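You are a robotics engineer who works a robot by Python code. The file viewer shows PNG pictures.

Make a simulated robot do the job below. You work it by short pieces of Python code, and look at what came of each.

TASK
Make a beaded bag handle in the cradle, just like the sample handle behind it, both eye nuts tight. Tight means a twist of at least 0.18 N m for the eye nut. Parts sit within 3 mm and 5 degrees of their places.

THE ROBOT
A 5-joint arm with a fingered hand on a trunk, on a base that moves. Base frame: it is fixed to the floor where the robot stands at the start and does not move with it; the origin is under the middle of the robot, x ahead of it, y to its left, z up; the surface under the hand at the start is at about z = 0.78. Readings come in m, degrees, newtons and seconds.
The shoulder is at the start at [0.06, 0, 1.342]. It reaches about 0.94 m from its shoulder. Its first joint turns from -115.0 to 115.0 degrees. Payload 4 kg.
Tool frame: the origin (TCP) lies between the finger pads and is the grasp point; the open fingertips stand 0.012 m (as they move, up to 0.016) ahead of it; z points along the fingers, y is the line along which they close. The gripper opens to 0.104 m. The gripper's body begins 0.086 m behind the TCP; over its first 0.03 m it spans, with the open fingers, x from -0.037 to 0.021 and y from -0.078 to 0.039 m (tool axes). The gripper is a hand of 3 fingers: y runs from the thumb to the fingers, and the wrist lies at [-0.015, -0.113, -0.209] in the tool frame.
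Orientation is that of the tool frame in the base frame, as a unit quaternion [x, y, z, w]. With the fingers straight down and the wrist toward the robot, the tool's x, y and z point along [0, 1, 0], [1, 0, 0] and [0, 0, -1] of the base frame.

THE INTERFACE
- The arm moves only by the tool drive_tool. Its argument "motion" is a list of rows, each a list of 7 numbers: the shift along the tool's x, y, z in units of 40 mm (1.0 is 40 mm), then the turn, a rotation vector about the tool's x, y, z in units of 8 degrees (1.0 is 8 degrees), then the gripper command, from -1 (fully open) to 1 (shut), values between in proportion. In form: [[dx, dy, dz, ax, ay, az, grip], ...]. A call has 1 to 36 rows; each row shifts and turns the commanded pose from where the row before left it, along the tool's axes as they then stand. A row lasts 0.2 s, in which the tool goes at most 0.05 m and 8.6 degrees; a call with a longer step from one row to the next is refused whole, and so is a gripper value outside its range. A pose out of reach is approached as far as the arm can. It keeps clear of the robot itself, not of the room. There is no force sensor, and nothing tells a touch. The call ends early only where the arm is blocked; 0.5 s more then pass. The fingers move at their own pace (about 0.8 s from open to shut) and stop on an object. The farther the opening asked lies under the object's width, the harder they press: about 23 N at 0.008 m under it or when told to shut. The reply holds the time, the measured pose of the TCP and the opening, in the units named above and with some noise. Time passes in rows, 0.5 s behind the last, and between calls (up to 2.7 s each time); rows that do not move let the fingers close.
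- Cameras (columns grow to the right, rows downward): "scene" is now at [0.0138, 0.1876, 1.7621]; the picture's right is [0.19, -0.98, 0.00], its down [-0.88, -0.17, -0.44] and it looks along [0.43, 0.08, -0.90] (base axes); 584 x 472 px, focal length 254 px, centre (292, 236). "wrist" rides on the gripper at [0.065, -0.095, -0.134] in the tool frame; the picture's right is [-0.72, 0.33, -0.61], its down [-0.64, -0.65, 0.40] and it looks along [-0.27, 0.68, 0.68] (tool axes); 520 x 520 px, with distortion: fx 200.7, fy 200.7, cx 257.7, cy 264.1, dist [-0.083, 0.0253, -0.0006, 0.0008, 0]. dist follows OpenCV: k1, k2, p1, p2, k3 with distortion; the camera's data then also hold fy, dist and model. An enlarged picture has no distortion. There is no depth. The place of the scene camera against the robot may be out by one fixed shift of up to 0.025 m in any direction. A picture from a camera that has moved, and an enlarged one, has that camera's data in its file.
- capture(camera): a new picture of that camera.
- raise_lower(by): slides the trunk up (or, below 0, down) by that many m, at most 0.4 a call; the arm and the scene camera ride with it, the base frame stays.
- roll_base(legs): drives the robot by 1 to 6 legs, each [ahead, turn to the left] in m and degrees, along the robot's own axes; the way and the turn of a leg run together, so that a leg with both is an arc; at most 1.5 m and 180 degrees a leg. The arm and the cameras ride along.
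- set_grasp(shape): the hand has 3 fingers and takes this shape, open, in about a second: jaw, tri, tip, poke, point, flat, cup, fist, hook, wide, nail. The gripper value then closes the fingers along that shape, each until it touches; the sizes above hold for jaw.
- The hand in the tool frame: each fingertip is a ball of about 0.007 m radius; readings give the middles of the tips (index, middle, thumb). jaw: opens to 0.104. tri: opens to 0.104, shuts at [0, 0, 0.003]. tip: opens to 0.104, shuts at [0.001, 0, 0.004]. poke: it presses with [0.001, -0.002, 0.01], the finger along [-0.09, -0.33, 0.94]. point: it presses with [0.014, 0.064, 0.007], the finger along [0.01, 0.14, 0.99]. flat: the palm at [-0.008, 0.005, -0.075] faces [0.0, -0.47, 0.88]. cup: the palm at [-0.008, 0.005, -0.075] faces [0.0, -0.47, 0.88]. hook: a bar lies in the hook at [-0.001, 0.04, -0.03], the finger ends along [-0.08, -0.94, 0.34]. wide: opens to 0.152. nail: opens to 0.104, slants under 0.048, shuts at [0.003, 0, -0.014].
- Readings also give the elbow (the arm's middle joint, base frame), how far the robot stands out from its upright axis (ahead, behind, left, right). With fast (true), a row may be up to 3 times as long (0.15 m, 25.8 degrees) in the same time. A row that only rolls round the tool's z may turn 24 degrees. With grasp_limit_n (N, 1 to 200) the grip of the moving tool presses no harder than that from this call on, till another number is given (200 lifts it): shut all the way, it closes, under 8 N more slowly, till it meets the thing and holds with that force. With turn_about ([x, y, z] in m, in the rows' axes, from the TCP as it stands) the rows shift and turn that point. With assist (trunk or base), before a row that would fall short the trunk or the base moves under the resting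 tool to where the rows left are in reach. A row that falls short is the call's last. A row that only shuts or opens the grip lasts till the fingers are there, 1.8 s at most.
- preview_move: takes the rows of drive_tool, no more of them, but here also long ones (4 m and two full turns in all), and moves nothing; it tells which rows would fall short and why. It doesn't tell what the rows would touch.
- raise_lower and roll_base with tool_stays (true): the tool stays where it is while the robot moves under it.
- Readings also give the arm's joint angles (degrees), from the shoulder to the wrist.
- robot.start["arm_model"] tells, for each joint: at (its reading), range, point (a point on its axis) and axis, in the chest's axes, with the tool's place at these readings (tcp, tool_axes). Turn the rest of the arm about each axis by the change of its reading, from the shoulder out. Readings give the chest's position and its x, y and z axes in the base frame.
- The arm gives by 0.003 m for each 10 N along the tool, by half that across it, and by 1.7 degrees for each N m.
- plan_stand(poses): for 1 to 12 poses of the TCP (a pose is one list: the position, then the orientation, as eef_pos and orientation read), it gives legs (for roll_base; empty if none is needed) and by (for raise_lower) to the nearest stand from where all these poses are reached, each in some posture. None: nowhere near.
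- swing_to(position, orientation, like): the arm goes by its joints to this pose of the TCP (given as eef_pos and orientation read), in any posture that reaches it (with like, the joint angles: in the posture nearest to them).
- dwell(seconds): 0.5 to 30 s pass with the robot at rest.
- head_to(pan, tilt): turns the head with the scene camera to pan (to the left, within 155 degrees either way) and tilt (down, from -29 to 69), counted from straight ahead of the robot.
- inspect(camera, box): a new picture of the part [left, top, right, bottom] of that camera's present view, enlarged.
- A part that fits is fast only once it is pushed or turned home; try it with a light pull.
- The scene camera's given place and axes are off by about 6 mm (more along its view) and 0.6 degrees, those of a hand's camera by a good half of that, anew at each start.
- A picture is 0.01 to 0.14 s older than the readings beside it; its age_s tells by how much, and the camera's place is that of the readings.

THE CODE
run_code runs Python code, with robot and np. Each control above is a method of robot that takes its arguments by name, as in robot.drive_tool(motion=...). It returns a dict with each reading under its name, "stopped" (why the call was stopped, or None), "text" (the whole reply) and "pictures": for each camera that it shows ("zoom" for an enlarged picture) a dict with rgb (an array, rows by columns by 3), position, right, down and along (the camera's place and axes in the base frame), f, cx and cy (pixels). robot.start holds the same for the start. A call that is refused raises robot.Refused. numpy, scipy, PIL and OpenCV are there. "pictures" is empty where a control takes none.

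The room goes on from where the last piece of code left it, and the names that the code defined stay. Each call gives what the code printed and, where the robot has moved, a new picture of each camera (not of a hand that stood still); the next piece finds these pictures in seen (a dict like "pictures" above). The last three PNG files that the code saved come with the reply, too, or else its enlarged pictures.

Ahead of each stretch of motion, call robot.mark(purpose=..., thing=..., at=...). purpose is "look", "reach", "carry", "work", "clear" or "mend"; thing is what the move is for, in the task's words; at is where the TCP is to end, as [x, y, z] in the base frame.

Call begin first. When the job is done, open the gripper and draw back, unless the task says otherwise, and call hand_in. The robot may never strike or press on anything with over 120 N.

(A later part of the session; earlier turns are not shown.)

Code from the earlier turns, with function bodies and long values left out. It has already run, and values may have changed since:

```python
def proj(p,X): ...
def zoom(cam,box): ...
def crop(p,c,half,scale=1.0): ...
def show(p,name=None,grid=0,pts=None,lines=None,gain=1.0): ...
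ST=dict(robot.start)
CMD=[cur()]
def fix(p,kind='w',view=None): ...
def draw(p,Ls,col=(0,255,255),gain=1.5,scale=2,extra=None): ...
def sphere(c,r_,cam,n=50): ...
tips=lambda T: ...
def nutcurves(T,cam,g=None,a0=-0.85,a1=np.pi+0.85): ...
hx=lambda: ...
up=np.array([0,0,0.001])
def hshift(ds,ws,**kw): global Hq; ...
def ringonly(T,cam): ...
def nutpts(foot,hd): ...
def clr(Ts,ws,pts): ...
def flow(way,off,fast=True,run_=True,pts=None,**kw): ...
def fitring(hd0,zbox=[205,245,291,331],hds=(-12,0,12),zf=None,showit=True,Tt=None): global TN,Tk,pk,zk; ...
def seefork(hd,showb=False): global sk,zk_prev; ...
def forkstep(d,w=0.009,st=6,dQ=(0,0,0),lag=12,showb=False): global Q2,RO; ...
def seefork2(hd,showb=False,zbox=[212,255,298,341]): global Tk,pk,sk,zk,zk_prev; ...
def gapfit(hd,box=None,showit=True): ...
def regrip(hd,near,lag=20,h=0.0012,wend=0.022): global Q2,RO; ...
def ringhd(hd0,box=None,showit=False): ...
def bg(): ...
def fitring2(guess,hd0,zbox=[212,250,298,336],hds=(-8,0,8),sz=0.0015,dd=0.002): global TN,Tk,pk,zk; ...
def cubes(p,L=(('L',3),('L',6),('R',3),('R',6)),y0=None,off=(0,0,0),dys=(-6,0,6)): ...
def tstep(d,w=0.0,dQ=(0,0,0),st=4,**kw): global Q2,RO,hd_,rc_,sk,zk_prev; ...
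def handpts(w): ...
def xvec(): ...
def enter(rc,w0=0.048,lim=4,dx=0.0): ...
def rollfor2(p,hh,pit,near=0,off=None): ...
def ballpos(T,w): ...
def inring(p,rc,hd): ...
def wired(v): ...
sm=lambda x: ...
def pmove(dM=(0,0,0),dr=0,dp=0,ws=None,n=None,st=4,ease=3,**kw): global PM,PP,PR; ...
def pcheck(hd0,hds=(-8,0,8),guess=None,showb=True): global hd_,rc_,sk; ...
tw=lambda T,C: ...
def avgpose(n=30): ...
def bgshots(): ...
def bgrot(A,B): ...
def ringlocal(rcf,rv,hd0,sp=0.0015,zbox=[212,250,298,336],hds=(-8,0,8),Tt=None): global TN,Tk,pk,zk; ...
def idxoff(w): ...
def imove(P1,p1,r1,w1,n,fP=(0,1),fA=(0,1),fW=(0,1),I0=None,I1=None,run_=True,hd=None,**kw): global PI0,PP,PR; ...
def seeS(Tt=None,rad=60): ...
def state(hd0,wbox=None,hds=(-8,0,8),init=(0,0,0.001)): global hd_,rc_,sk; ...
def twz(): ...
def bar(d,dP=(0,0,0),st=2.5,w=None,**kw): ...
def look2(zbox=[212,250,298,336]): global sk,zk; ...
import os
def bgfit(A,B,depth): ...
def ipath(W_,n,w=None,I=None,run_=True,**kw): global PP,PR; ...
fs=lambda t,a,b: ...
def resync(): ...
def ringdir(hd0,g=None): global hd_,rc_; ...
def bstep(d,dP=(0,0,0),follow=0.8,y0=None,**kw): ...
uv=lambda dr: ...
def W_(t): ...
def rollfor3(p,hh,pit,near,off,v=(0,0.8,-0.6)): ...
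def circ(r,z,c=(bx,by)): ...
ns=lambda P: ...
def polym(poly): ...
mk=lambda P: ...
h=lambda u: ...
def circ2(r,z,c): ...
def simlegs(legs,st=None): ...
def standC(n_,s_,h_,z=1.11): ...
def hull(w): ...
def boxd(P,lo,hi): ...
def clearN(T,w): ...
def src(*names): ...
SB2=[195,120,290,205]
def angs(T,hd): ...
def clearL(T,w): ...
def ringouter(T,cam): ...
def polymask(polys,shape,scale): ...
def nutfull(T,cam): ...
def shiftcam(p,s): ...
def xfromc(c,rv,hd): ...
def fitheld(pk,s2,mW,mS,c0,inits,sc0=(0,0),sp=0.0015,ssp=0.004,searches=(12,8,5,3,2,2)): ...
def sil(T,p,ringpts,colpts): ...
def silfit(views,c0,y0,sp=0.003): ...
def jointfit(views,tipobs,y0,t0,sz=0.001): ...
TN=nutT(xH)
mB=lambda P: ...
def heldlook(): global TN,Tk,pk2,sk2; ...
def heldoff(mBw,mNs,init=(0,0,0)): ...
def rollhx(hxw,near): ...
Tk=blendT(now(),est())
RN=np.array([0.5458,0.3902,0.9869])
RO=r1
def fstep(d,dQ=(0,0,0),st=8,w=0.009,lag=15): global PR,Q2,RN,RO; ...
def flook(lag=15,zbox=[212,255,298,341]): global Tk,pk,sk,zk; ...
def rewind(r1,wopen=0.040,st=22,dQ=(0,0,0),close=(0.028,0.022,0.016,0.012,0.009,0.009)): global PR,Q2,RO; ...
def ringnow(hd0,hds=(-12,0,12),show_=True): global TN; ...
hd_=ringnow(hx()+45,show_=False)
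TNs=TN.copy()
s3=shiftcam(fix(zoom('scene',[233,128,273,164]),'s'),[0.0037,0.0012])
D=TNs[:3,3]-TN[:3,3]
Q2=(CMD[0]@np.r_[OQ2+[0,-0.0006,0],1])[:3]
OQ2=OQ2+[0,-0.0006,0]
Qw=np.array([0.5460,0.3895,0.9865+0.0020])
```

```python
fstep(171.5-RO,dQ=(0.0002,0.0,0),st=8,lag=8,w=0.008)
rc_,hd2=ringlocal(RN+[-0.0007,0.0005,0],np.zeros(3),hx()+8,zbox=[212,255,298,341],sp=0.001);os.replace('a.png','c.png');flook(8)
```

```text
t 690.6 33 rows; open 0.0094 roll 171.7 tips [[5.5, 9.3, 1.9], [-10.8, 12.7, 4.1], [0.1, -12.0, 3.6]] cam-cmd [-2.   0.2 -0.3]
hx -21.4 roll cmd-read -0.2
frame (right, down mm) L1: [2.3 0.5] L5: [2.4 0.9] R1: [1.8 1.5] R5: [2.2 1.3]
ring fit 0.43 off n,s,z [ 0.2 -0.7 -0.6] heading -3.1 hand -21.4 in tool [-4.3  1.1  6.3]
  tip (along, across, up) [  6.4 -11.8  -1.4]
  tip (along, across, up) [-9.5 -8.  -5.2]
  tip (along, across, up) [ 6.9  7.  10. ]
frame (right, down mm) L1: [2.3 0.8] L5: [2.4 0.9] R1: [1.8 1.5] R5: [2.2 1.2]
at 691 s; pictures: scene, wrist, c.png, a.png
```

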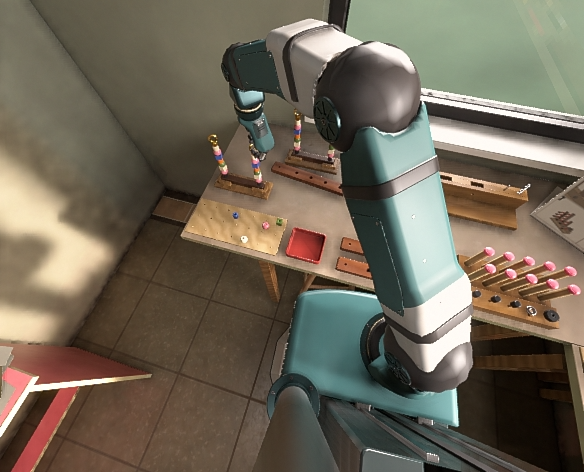

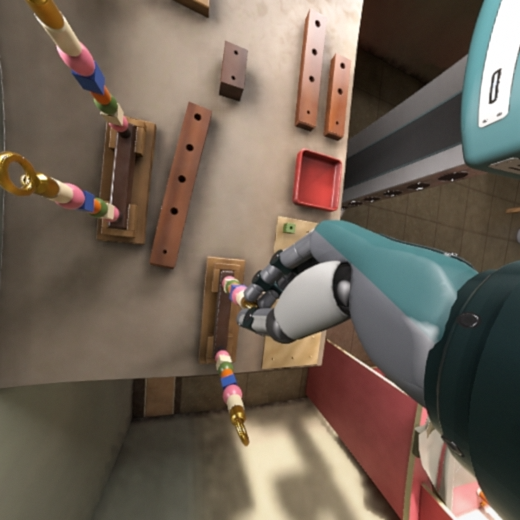

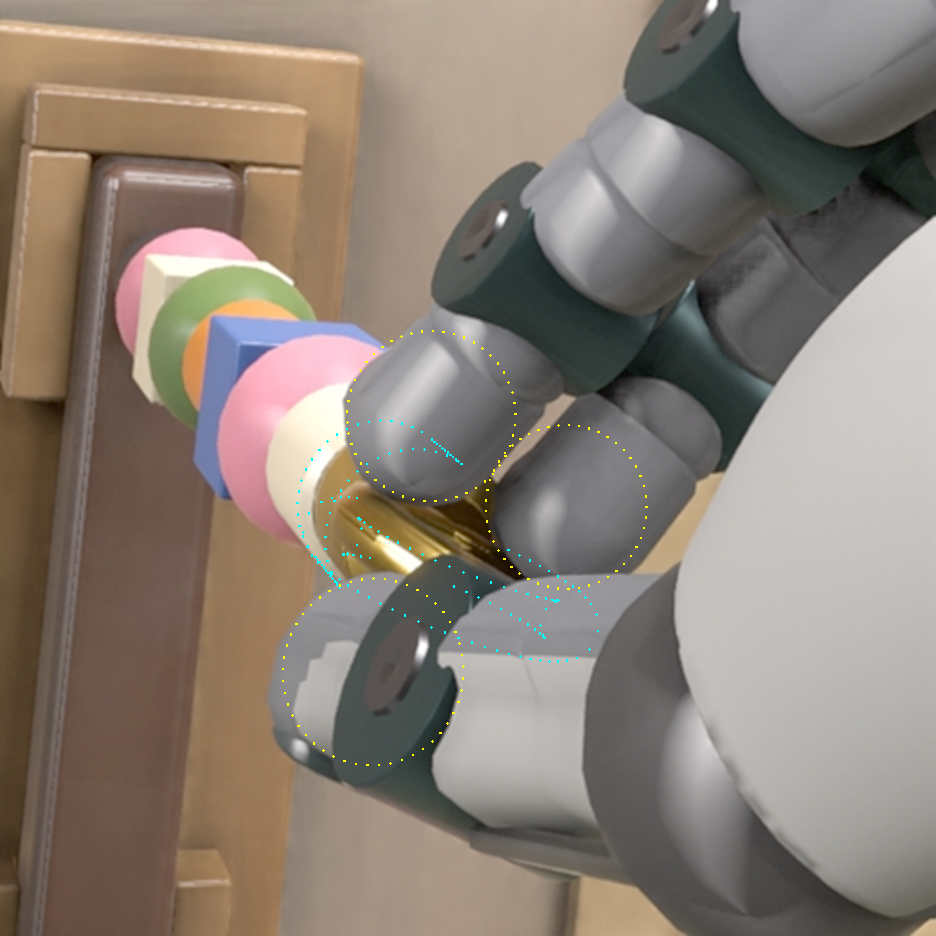

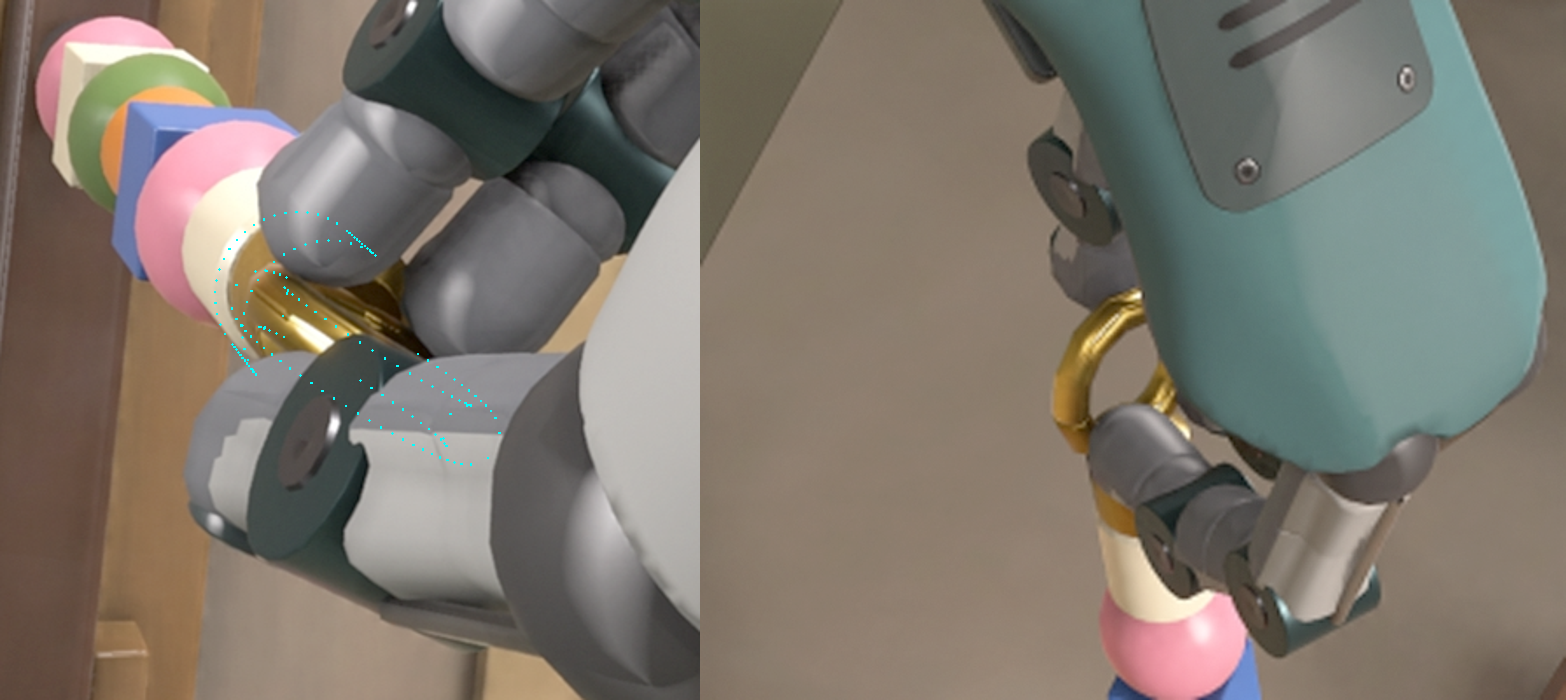

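```python
TURN=[673]
rewind(-171.8,dQ=(0,-0.0002,0),close=(0.026,0.018,0.012,0.008,0.008))
fstep(64,st=8,lag=15,w=0.008)
```

```text
t 697.8 26 rows; open 0.016 [-43.2, 39.6, 0.0, 77.8, 0.0, 62.7, -171.5] [[6.2, 10.3, 2.8], [-11.5, 15.1, 3.4], [-0.3, -14.2, 2.2]] cam-cmd [-3.2  0.2 -0.5]
t 700.6 11 rows; open 0.0155 roll -107.6 tips [[6.2, 10.3, 2.8], [-11.0, 15.7, 4.7], [0.6, -14.1, 3.4]] cam-cmd [-2.4  2.2  0.6]
hx -98.9 roll cmd-read -0.2
frame (right, down mm) L1: [2.  0.6] L5: [2.  1.1] R1: [1.5 1.5] R5: [1.6 1.2]
at 701 s; pictures: scene, wrist, a.png
```

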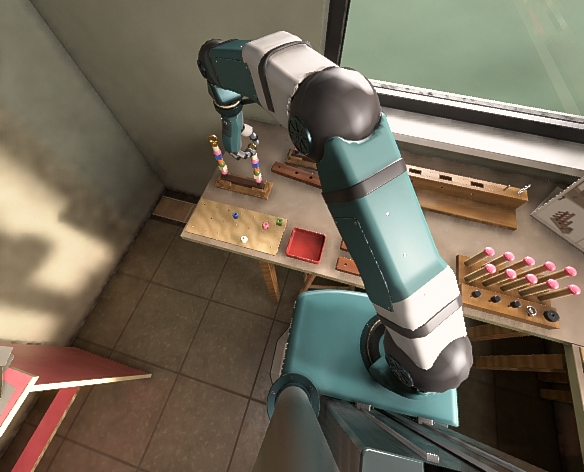

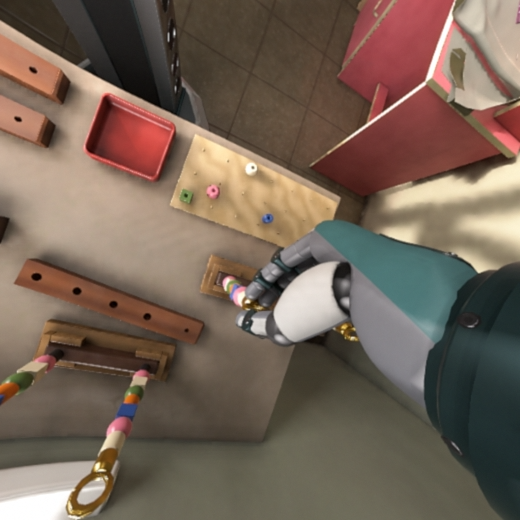

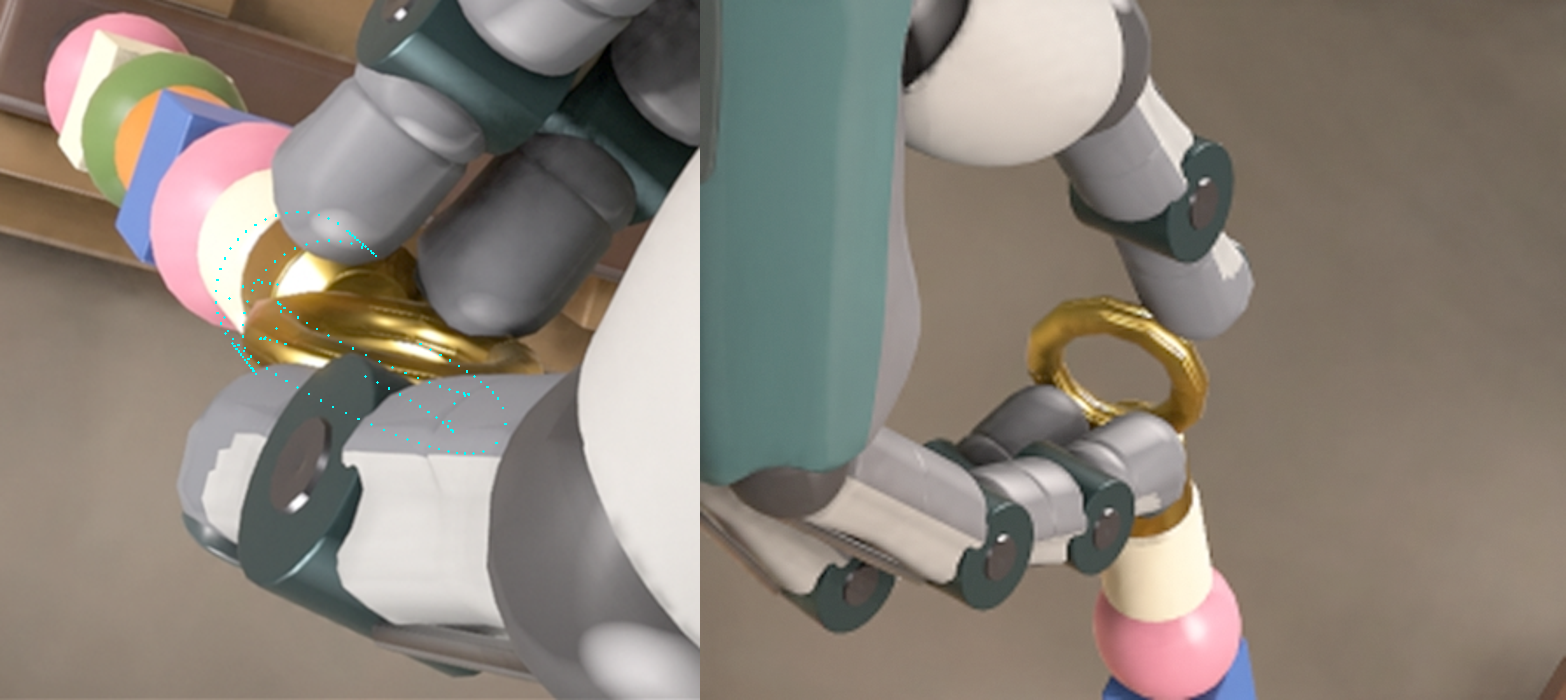

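```python
fstep(140,dQ=(0.0003,0,0.0003),st=8,lag=28,w=0.008)
```

```text
t 704.8 20 rows; open 0.0154 roll 32.6 tips [[6.2, 10.3, 2.8], [-11.0, 15.7, 4.7], [-0.1, -13.5, 2.8]] cam-cmd [-1.8  1.3  1.1]
hx 114.8 roll cmd-read -0.4
frame (right, down mm) L1: [2.4 0.4] L5: [2.8 0. ] R1: [2.2 0.8] R5: [2.7 0.2]
at 705 s; pictures: scene, wrist, a.png
```

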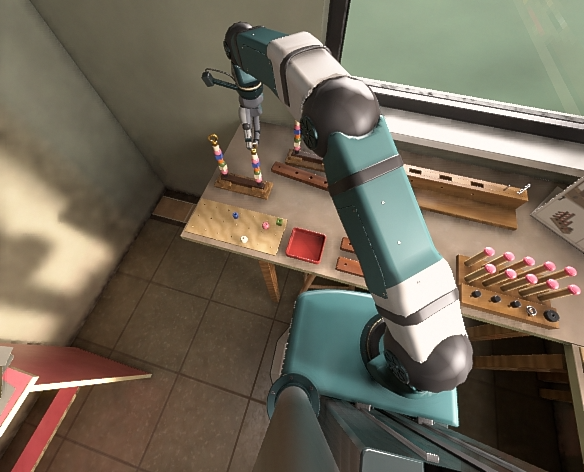

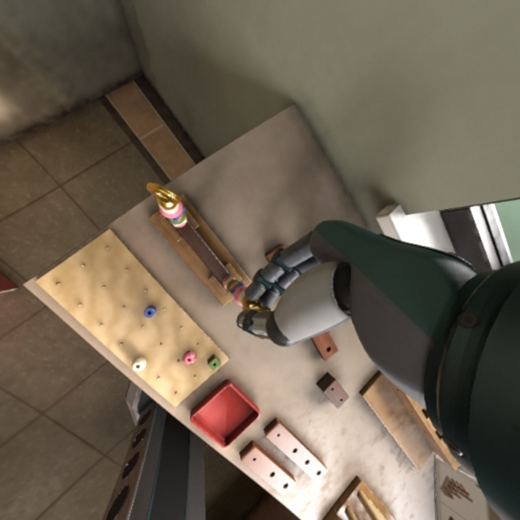

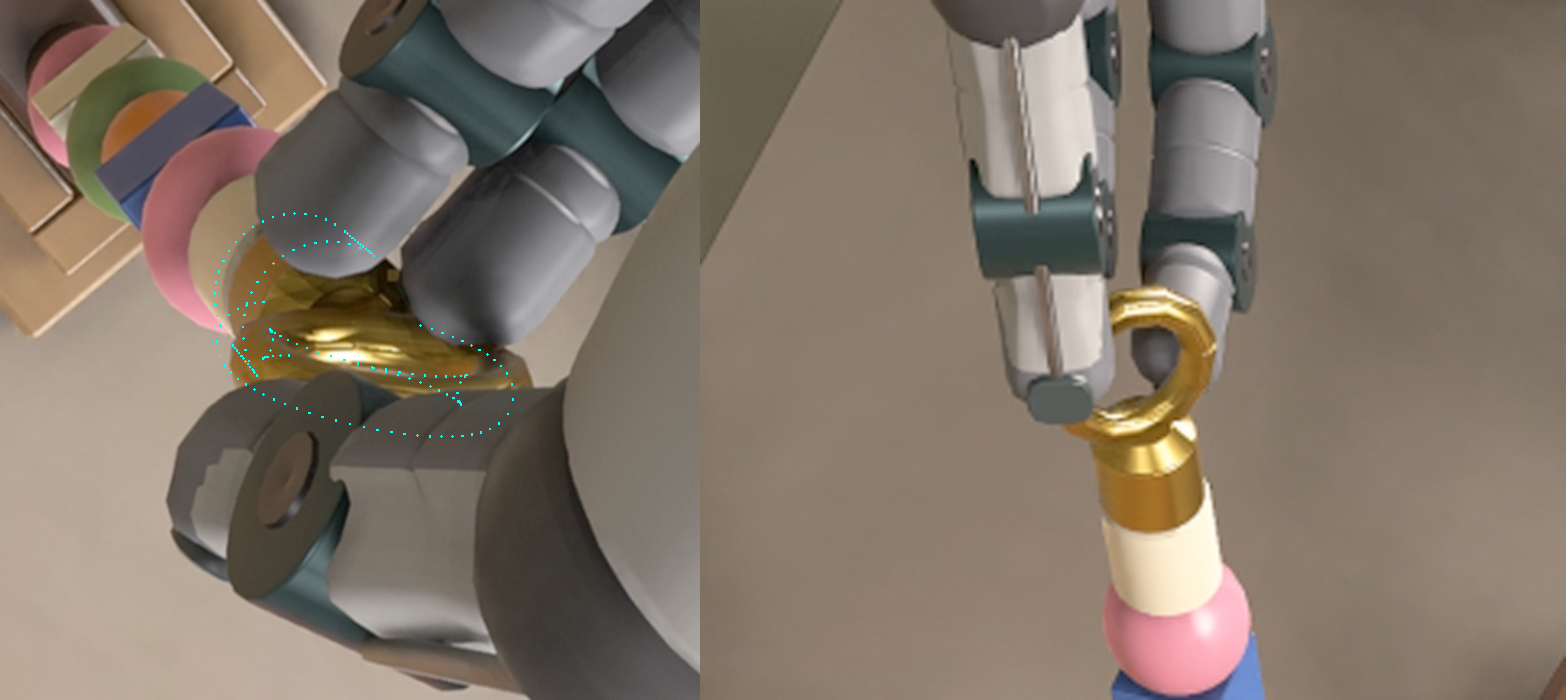

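```python
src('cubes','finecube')
fstep(171.5-RO,dQ=(0.0,0,0.0),st=8,lag=28,w=0.008)
sk=fix(zoom('scene',SB2),'s');show(draw(sk,[],scale=1.7,gain=1.4),'b')
```

```text
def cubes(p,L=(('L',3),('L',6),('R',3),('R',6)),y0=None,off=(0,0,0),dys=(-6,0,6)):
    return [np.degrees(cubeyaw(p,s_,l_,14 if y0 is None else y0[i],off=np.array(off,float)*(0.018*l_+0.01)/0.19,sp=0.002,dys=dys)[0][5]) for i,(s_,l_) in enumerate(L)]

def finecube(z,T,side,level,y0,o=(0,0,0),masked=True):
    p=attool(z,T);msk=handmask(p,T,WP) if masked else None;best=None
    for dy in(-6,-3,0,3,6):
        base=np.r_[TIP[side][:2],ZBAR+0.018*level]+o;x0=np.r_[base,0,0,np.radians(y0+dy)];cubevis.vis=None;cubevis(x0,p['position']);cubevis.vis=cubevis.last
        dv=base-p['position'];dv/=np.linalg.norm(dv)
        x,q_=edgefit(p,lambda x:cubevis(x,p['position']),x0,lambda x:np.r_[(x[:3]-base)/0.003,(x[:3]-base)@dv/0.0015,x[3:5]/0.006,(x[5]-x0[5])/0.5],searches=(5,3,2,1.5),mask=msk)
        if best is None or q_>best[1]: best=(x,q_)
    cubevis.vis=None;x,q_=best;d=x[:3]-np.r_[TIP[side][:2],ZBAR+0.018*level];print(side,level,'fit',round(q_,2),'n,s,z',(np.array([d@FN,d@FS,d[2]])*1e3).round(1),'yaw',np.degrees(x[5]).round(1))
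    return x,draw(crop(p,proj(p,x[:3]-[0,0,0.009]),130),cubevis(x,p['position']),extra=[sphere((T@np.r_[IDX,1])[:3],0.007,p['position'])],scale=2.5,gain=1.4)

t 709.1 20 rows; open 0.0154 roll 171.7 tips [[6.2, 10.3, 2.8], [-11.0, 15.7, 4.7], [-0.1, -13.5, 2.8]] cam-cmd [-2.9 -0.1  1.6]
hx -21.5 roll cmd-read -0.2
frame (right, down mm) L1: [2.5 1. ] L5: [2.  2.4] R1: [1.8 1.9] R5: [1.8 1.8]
at 709 s; pictures: scene, wrist, a.png, b.png
```

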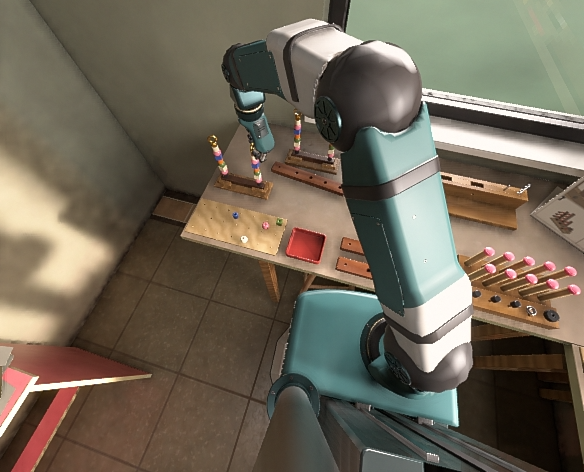

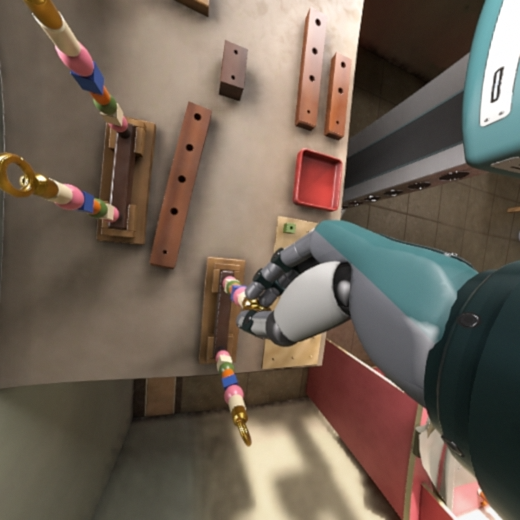

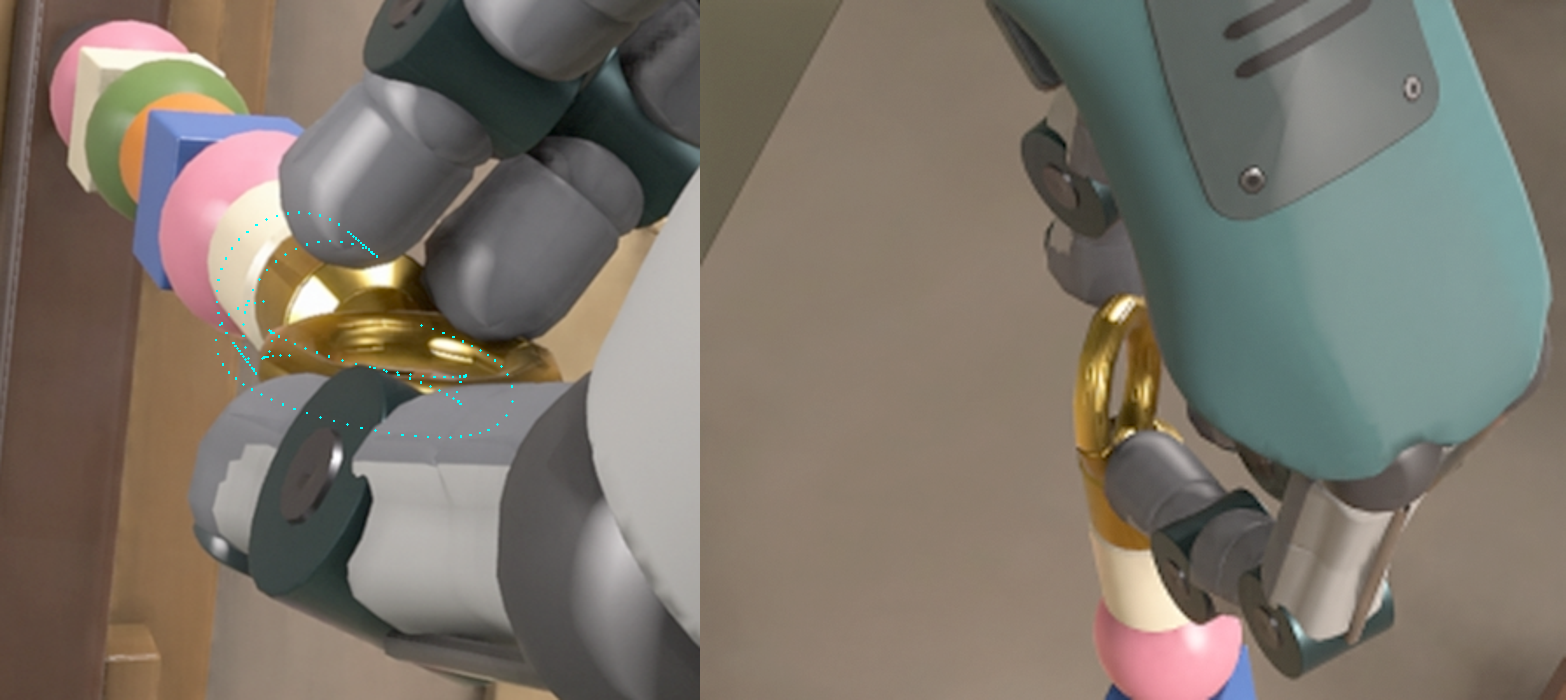

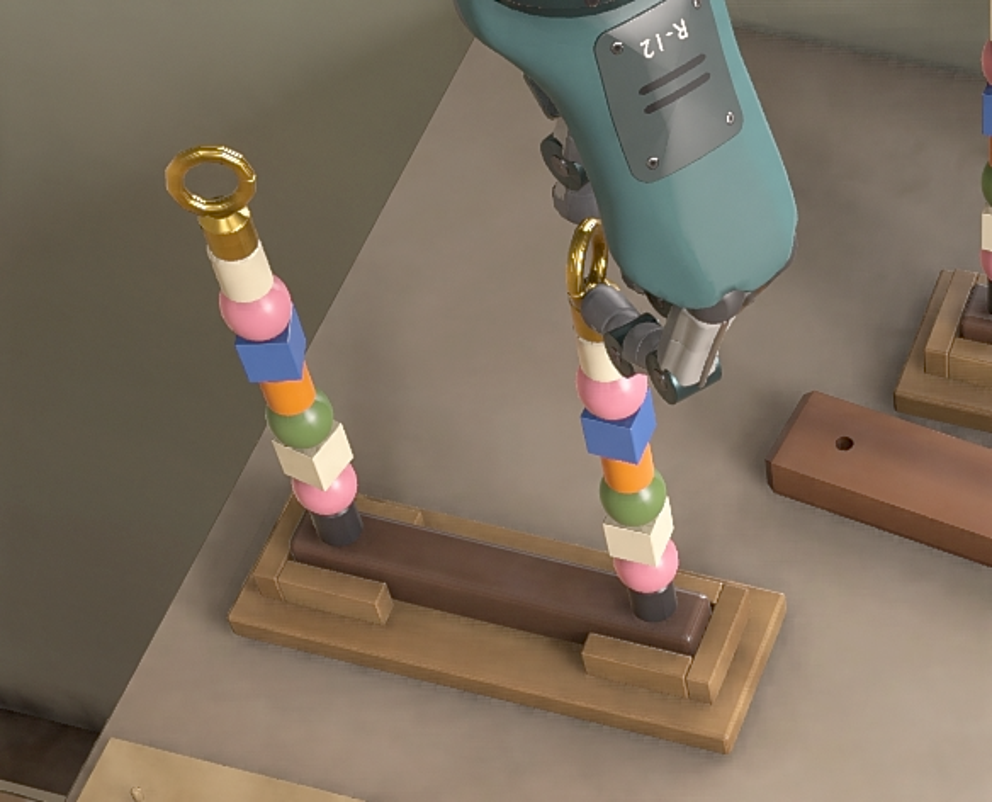

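```python
TURN=[1008]
rewind(-30,dQ=(0.0002,0.0001,-0.0001),close=(0.026,0.018,0.012,0.008,0.008))
fstep(80,st=8,lag=10,w=0.008)
sk=fix(zoom('scene',SB2),'s');show(draw(sk,[],scale=1.7,gain=1.4),'b');print(cubes(shiftcam(sk,[0.0023,0.0008]),y0=[6,33,15,14]))
```

```text
t 715.4 20 rows; open 0.0147 [-42.8, 54.7, 0.0, 50.8, 0.0, 74.4, -29.8] [[6.4, 12.2, 3.6], [-11.8, 14.4, 4.4], [0.0, -14.1, 1.9]] cam-cmd [-1.2  1.5 -1.1]
t 718.7 13 rows; open 0.0138 roll 50.4 tips [[5.9, 10.6, 2.3], [-11.8, 14.4, 4.4], [0.0, -14.1, 1.9]] cam-cmd [-1.2  0.9 -0.8]
hx 96.4 roll cmd-read -0.4
frame (right, down mm) L1: [2.7 0.4] L5: [2.7 0.8] R1: [2.1 1.5] R5: [2.3 1.1]
 L 3 fit 0.94 off [ 1.  -0.7  0.5] yaw 0.7
 L 6 fit 0.95 off [ 0.5 -0.2 -0. ] yaw 31.4
 R 3 fit 0.96 off [-0.4  0.5 -0.1] yaw 12.3
 R 6 fit 0.97 off [-0.1  0.3 -0.2] yaw 11.6
[np.float64(0.7246642879324113), np.float64(31.384101624611), np.float64(12.277401892824734), np.float64(11.591939374004717)]
at 719 s; pictures: scene, wrist, a.png, b.png
```

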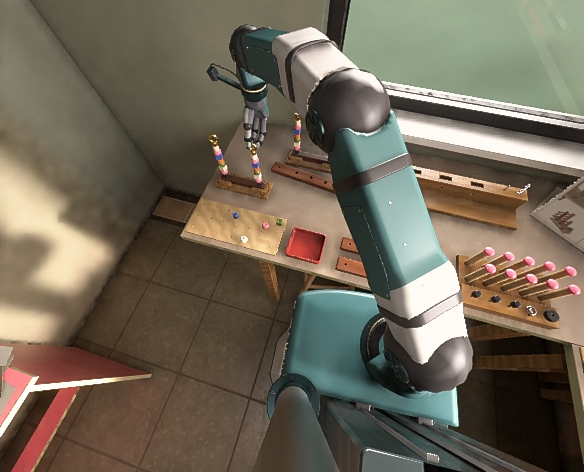

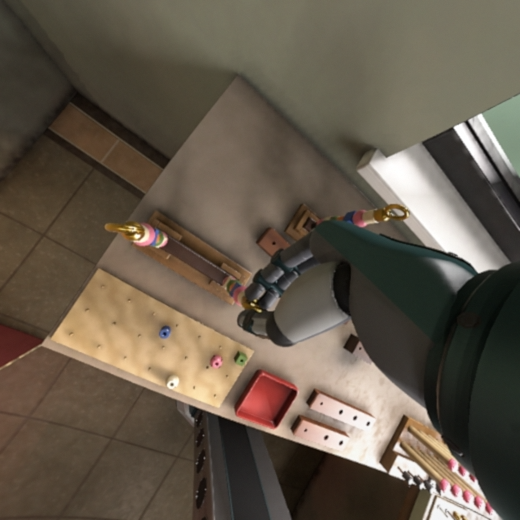

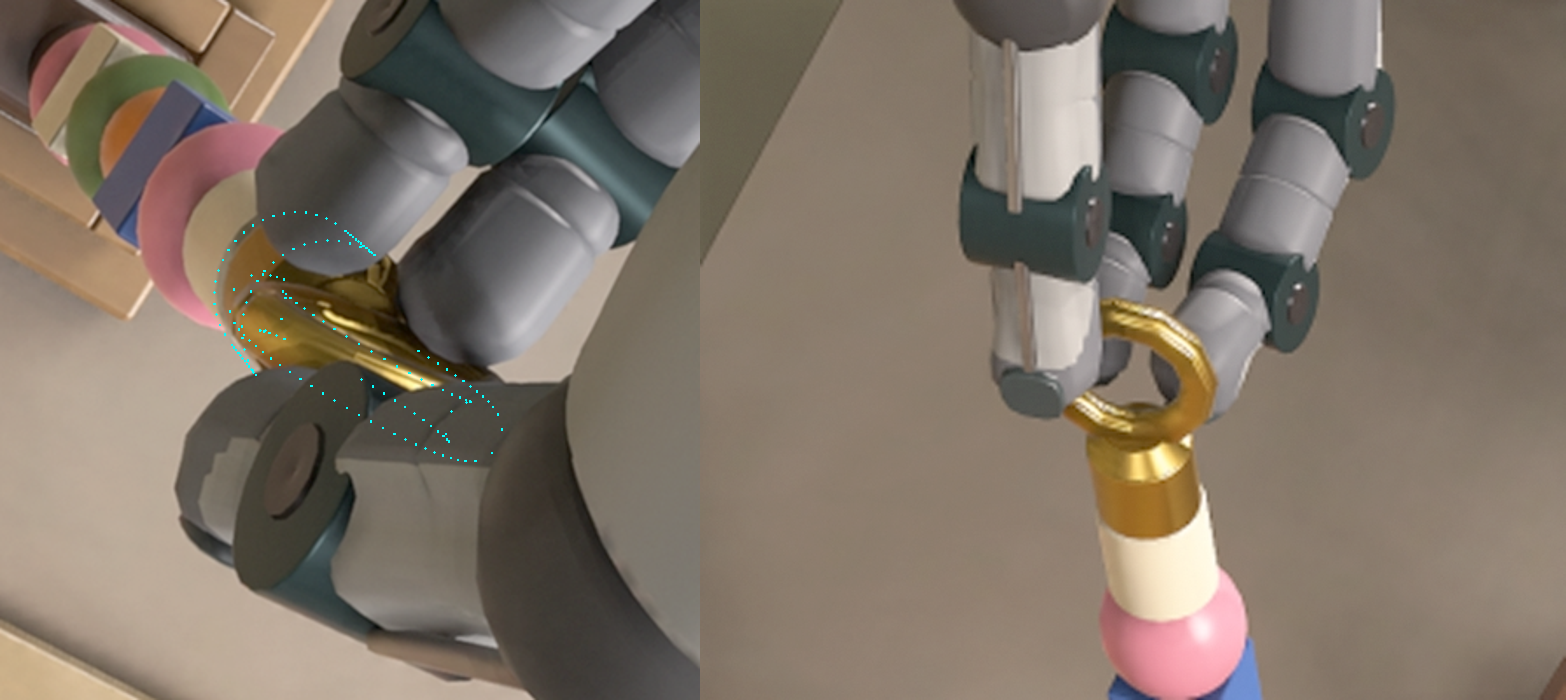

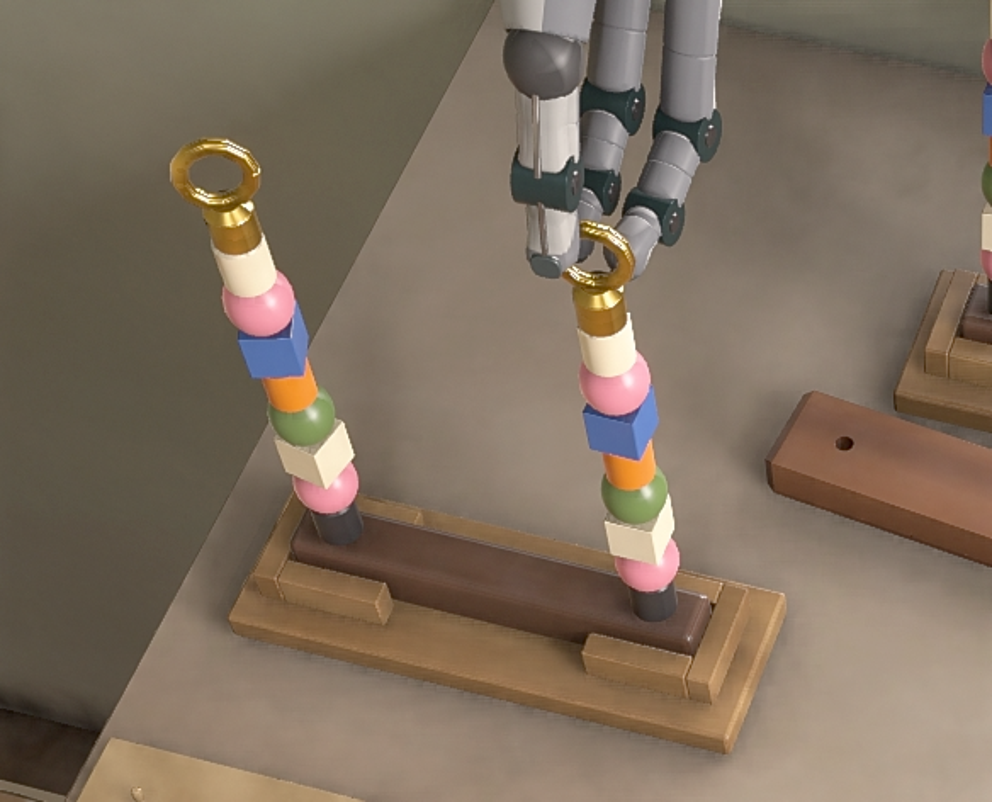

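```python
def cubenow(y0,L=(('R',3),('R',6))):
    global sk
    sk=fix(zoom('scene',SB2),'s');show(draw(sk,[],scale=1.7,gain=1.4),'b');return cubes(shiftcam(sk,[0.0023,0.0008]),L=L,y0=y0,dys=(-15,-7,0,6))
fstep(60,st=7,lag=13,w=0.008);yR=cubenow([12,12])
```

```text
t 721.4 11 rows; open 0.0137 roll 110.5 tips [[5.9, 10.6, 2.3], [-11.8, 14.4, 4.4], [0.3, -13.5, 3.4]] cam-cmd [-1.2  1.6  0.7]
hx 36.6 roll cmd-read -0.5
frame (right, down mm) L1: [2.9 1. ] L5: [2.8 1.1] R1: [2.2 1.9] R5: [2.4 1.3]
 R 3 fit 0.96 off [-0.6  0.3 -0.3] yaw 12.2
 R 6 fit 0.96 off [-0.3  0.1 -0.4] yaw 9.0
at 721 s; pictures: scene, wrist, a.png, b.png
```

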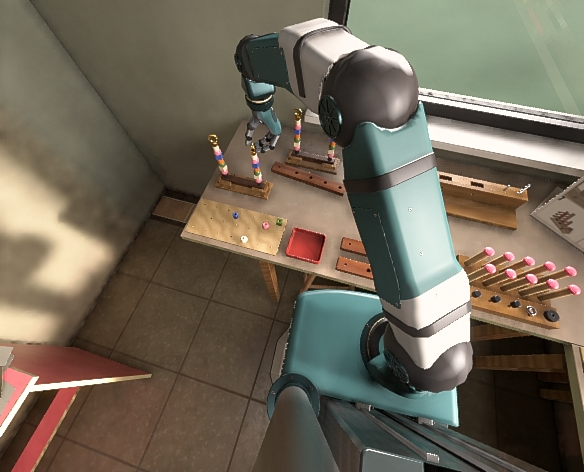

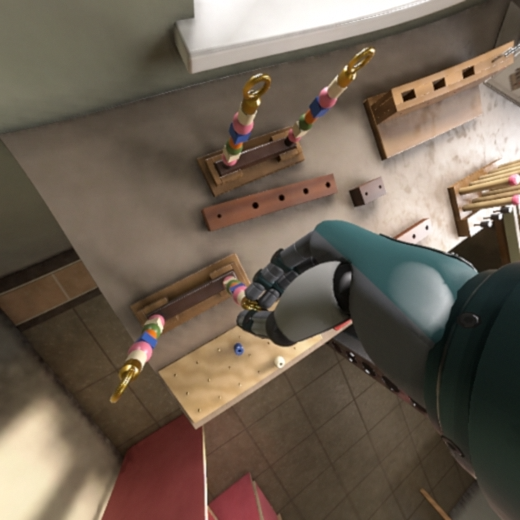

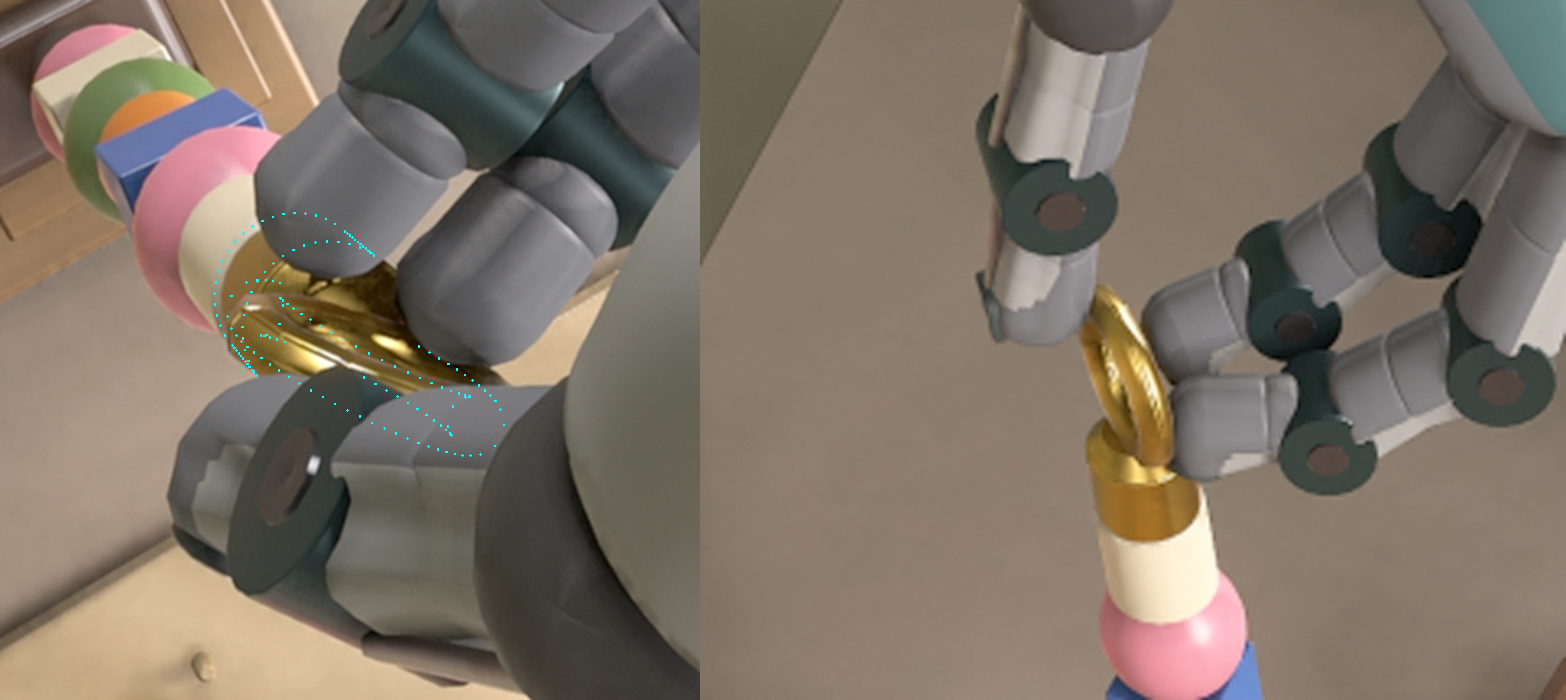

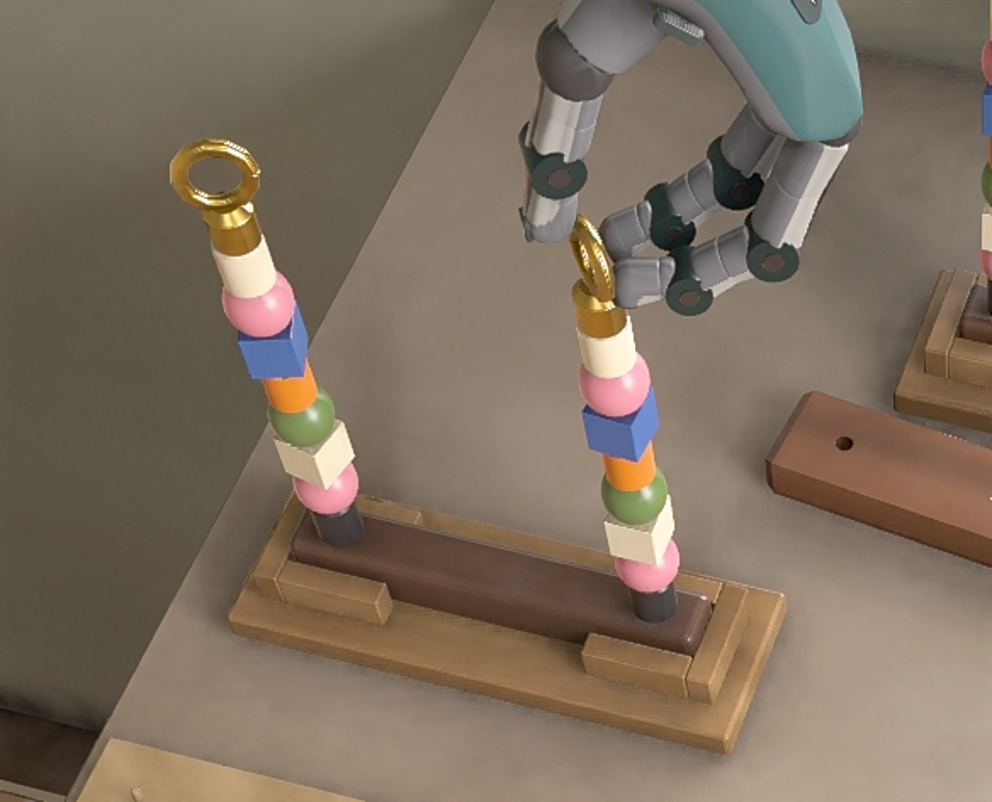

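```python
fstep(171.5-RO,st=7,lag=19,w=0.008);yR=cubenow(yR)
```

```text
t 724.2 12 rows; open 0.0143 roll 171.6 tips [[5.9, 10.6, 2.3], [-11.8, 14.4, 4.4], [1.4, -14.9, 3.2]] cam-cmd [-2.3 -1.1 -0.6]
hx -21.5 roll cmd-read -0.1
frame (right, down mm) L1: [2.5 0.7] L5: [2.4 1.5] R1: [1.3 1.5] R5: [2.  1.6]
 R 3 fit 0.98 off [-0.9  0.5 -0.3] yaw 12.3
 R 6 fit 0.93 off [-0.8  0.3 -0.6] yaw 4.9
at 724 s; pictures: scene, wrist, a.png, b.png
```

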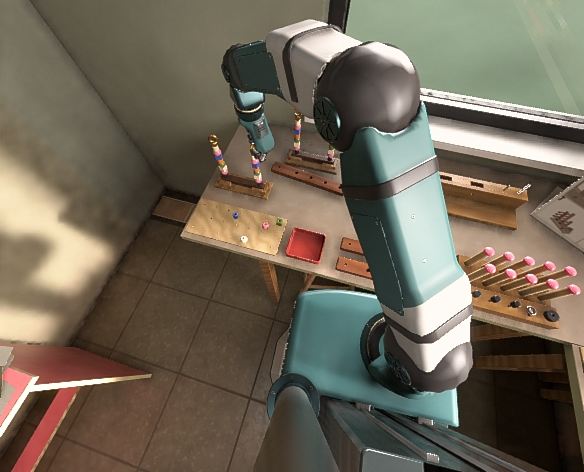

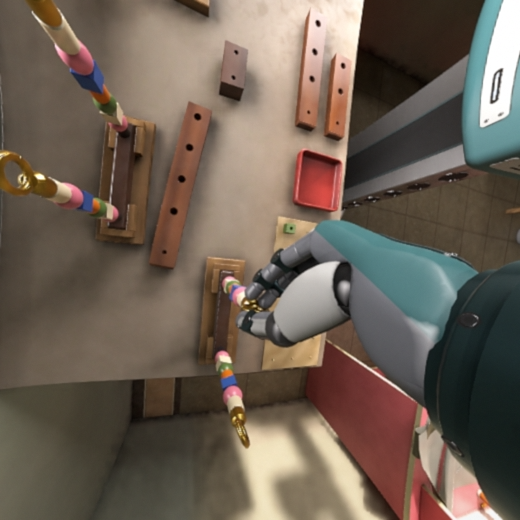

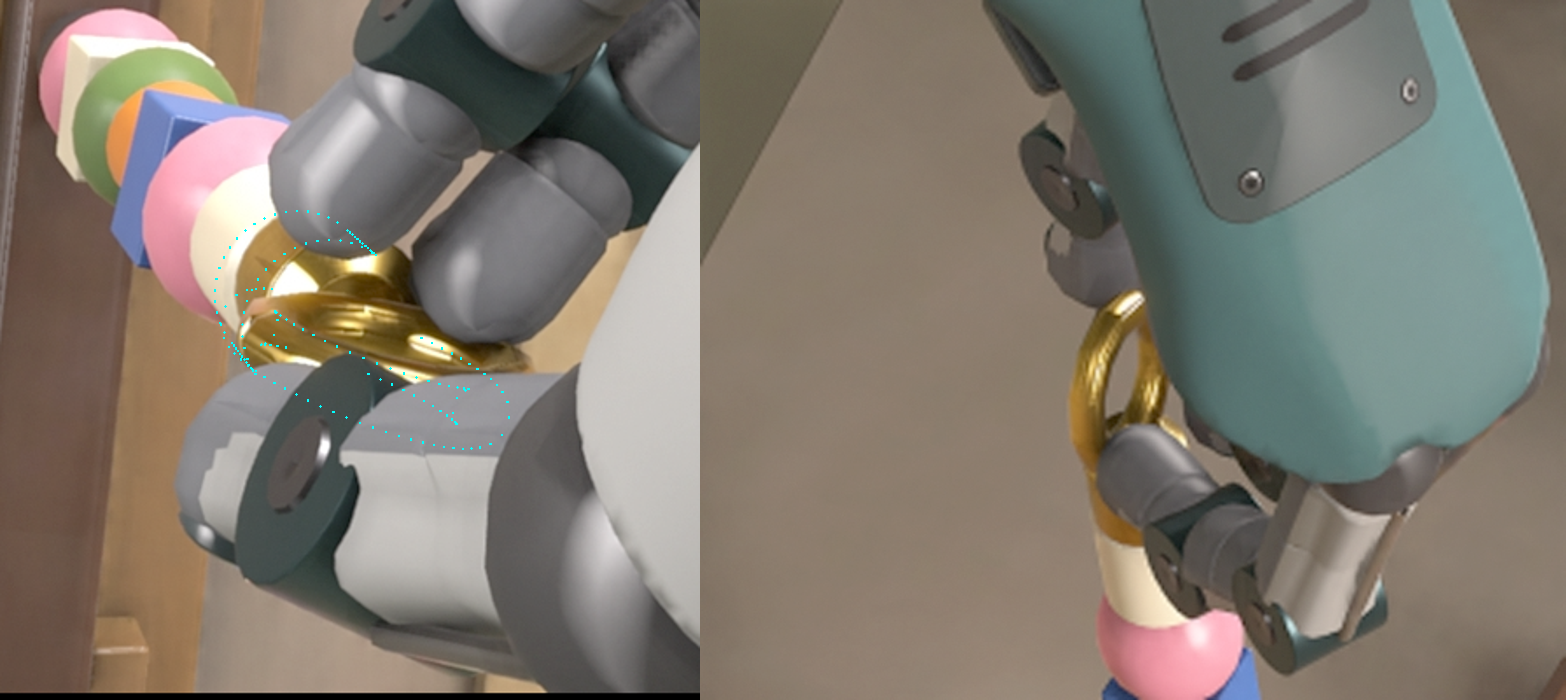

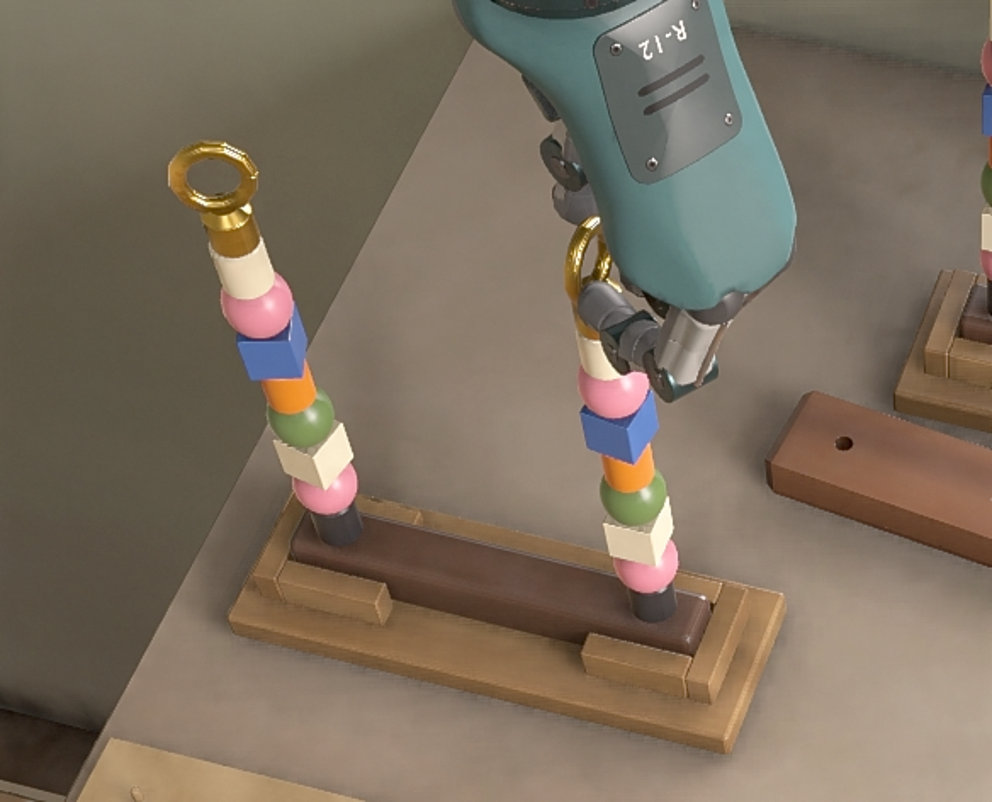

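```python
TURN=[1191]
rewind(-26,dQ=(0.0002,0.0001,0.0002),close=(0.026,0.018,0.012,0.008,0.008))
fstep(56,st=7,lag=15,w=0.008);yR=cubenow(yR)
```

```text
t 731.1 19 rows; open 0.0144 [-42.6, 55.0, 0.0, 50.2, 0.0, 74.8, -25.6] [[5.9, 10.6, 2.3], [-10.5, 13.7, 3.0], [-0.1, -14.4, 1.3]] cam-cmd [-3.1  2.  -1.5]
t 733.7 11 rows; open 0.0134 roll 30.3 tips [[5.6, 9.4, 3.3], [-11.3, 15.1, 4.4], [0.7, -14.7, 3.4]] cam-cmd [-0.8  1.2  0.9]
hx 117.1 roll cmd-read -0.3
frame (right, down mm) L1: [3.  0.4] L5: [3.2 0.7] R1: [2.6 1.6] R5: [3.1 1.2]
 R 3 fit 0.97 off [-0.   0.  -0.2] yaw 12.4
 R 6 fit 0.89 off [ 0.3 -0.5 -0.4] yaw 0.9
at 734 s; pictures: scene, wrist, a.png, b.png
```

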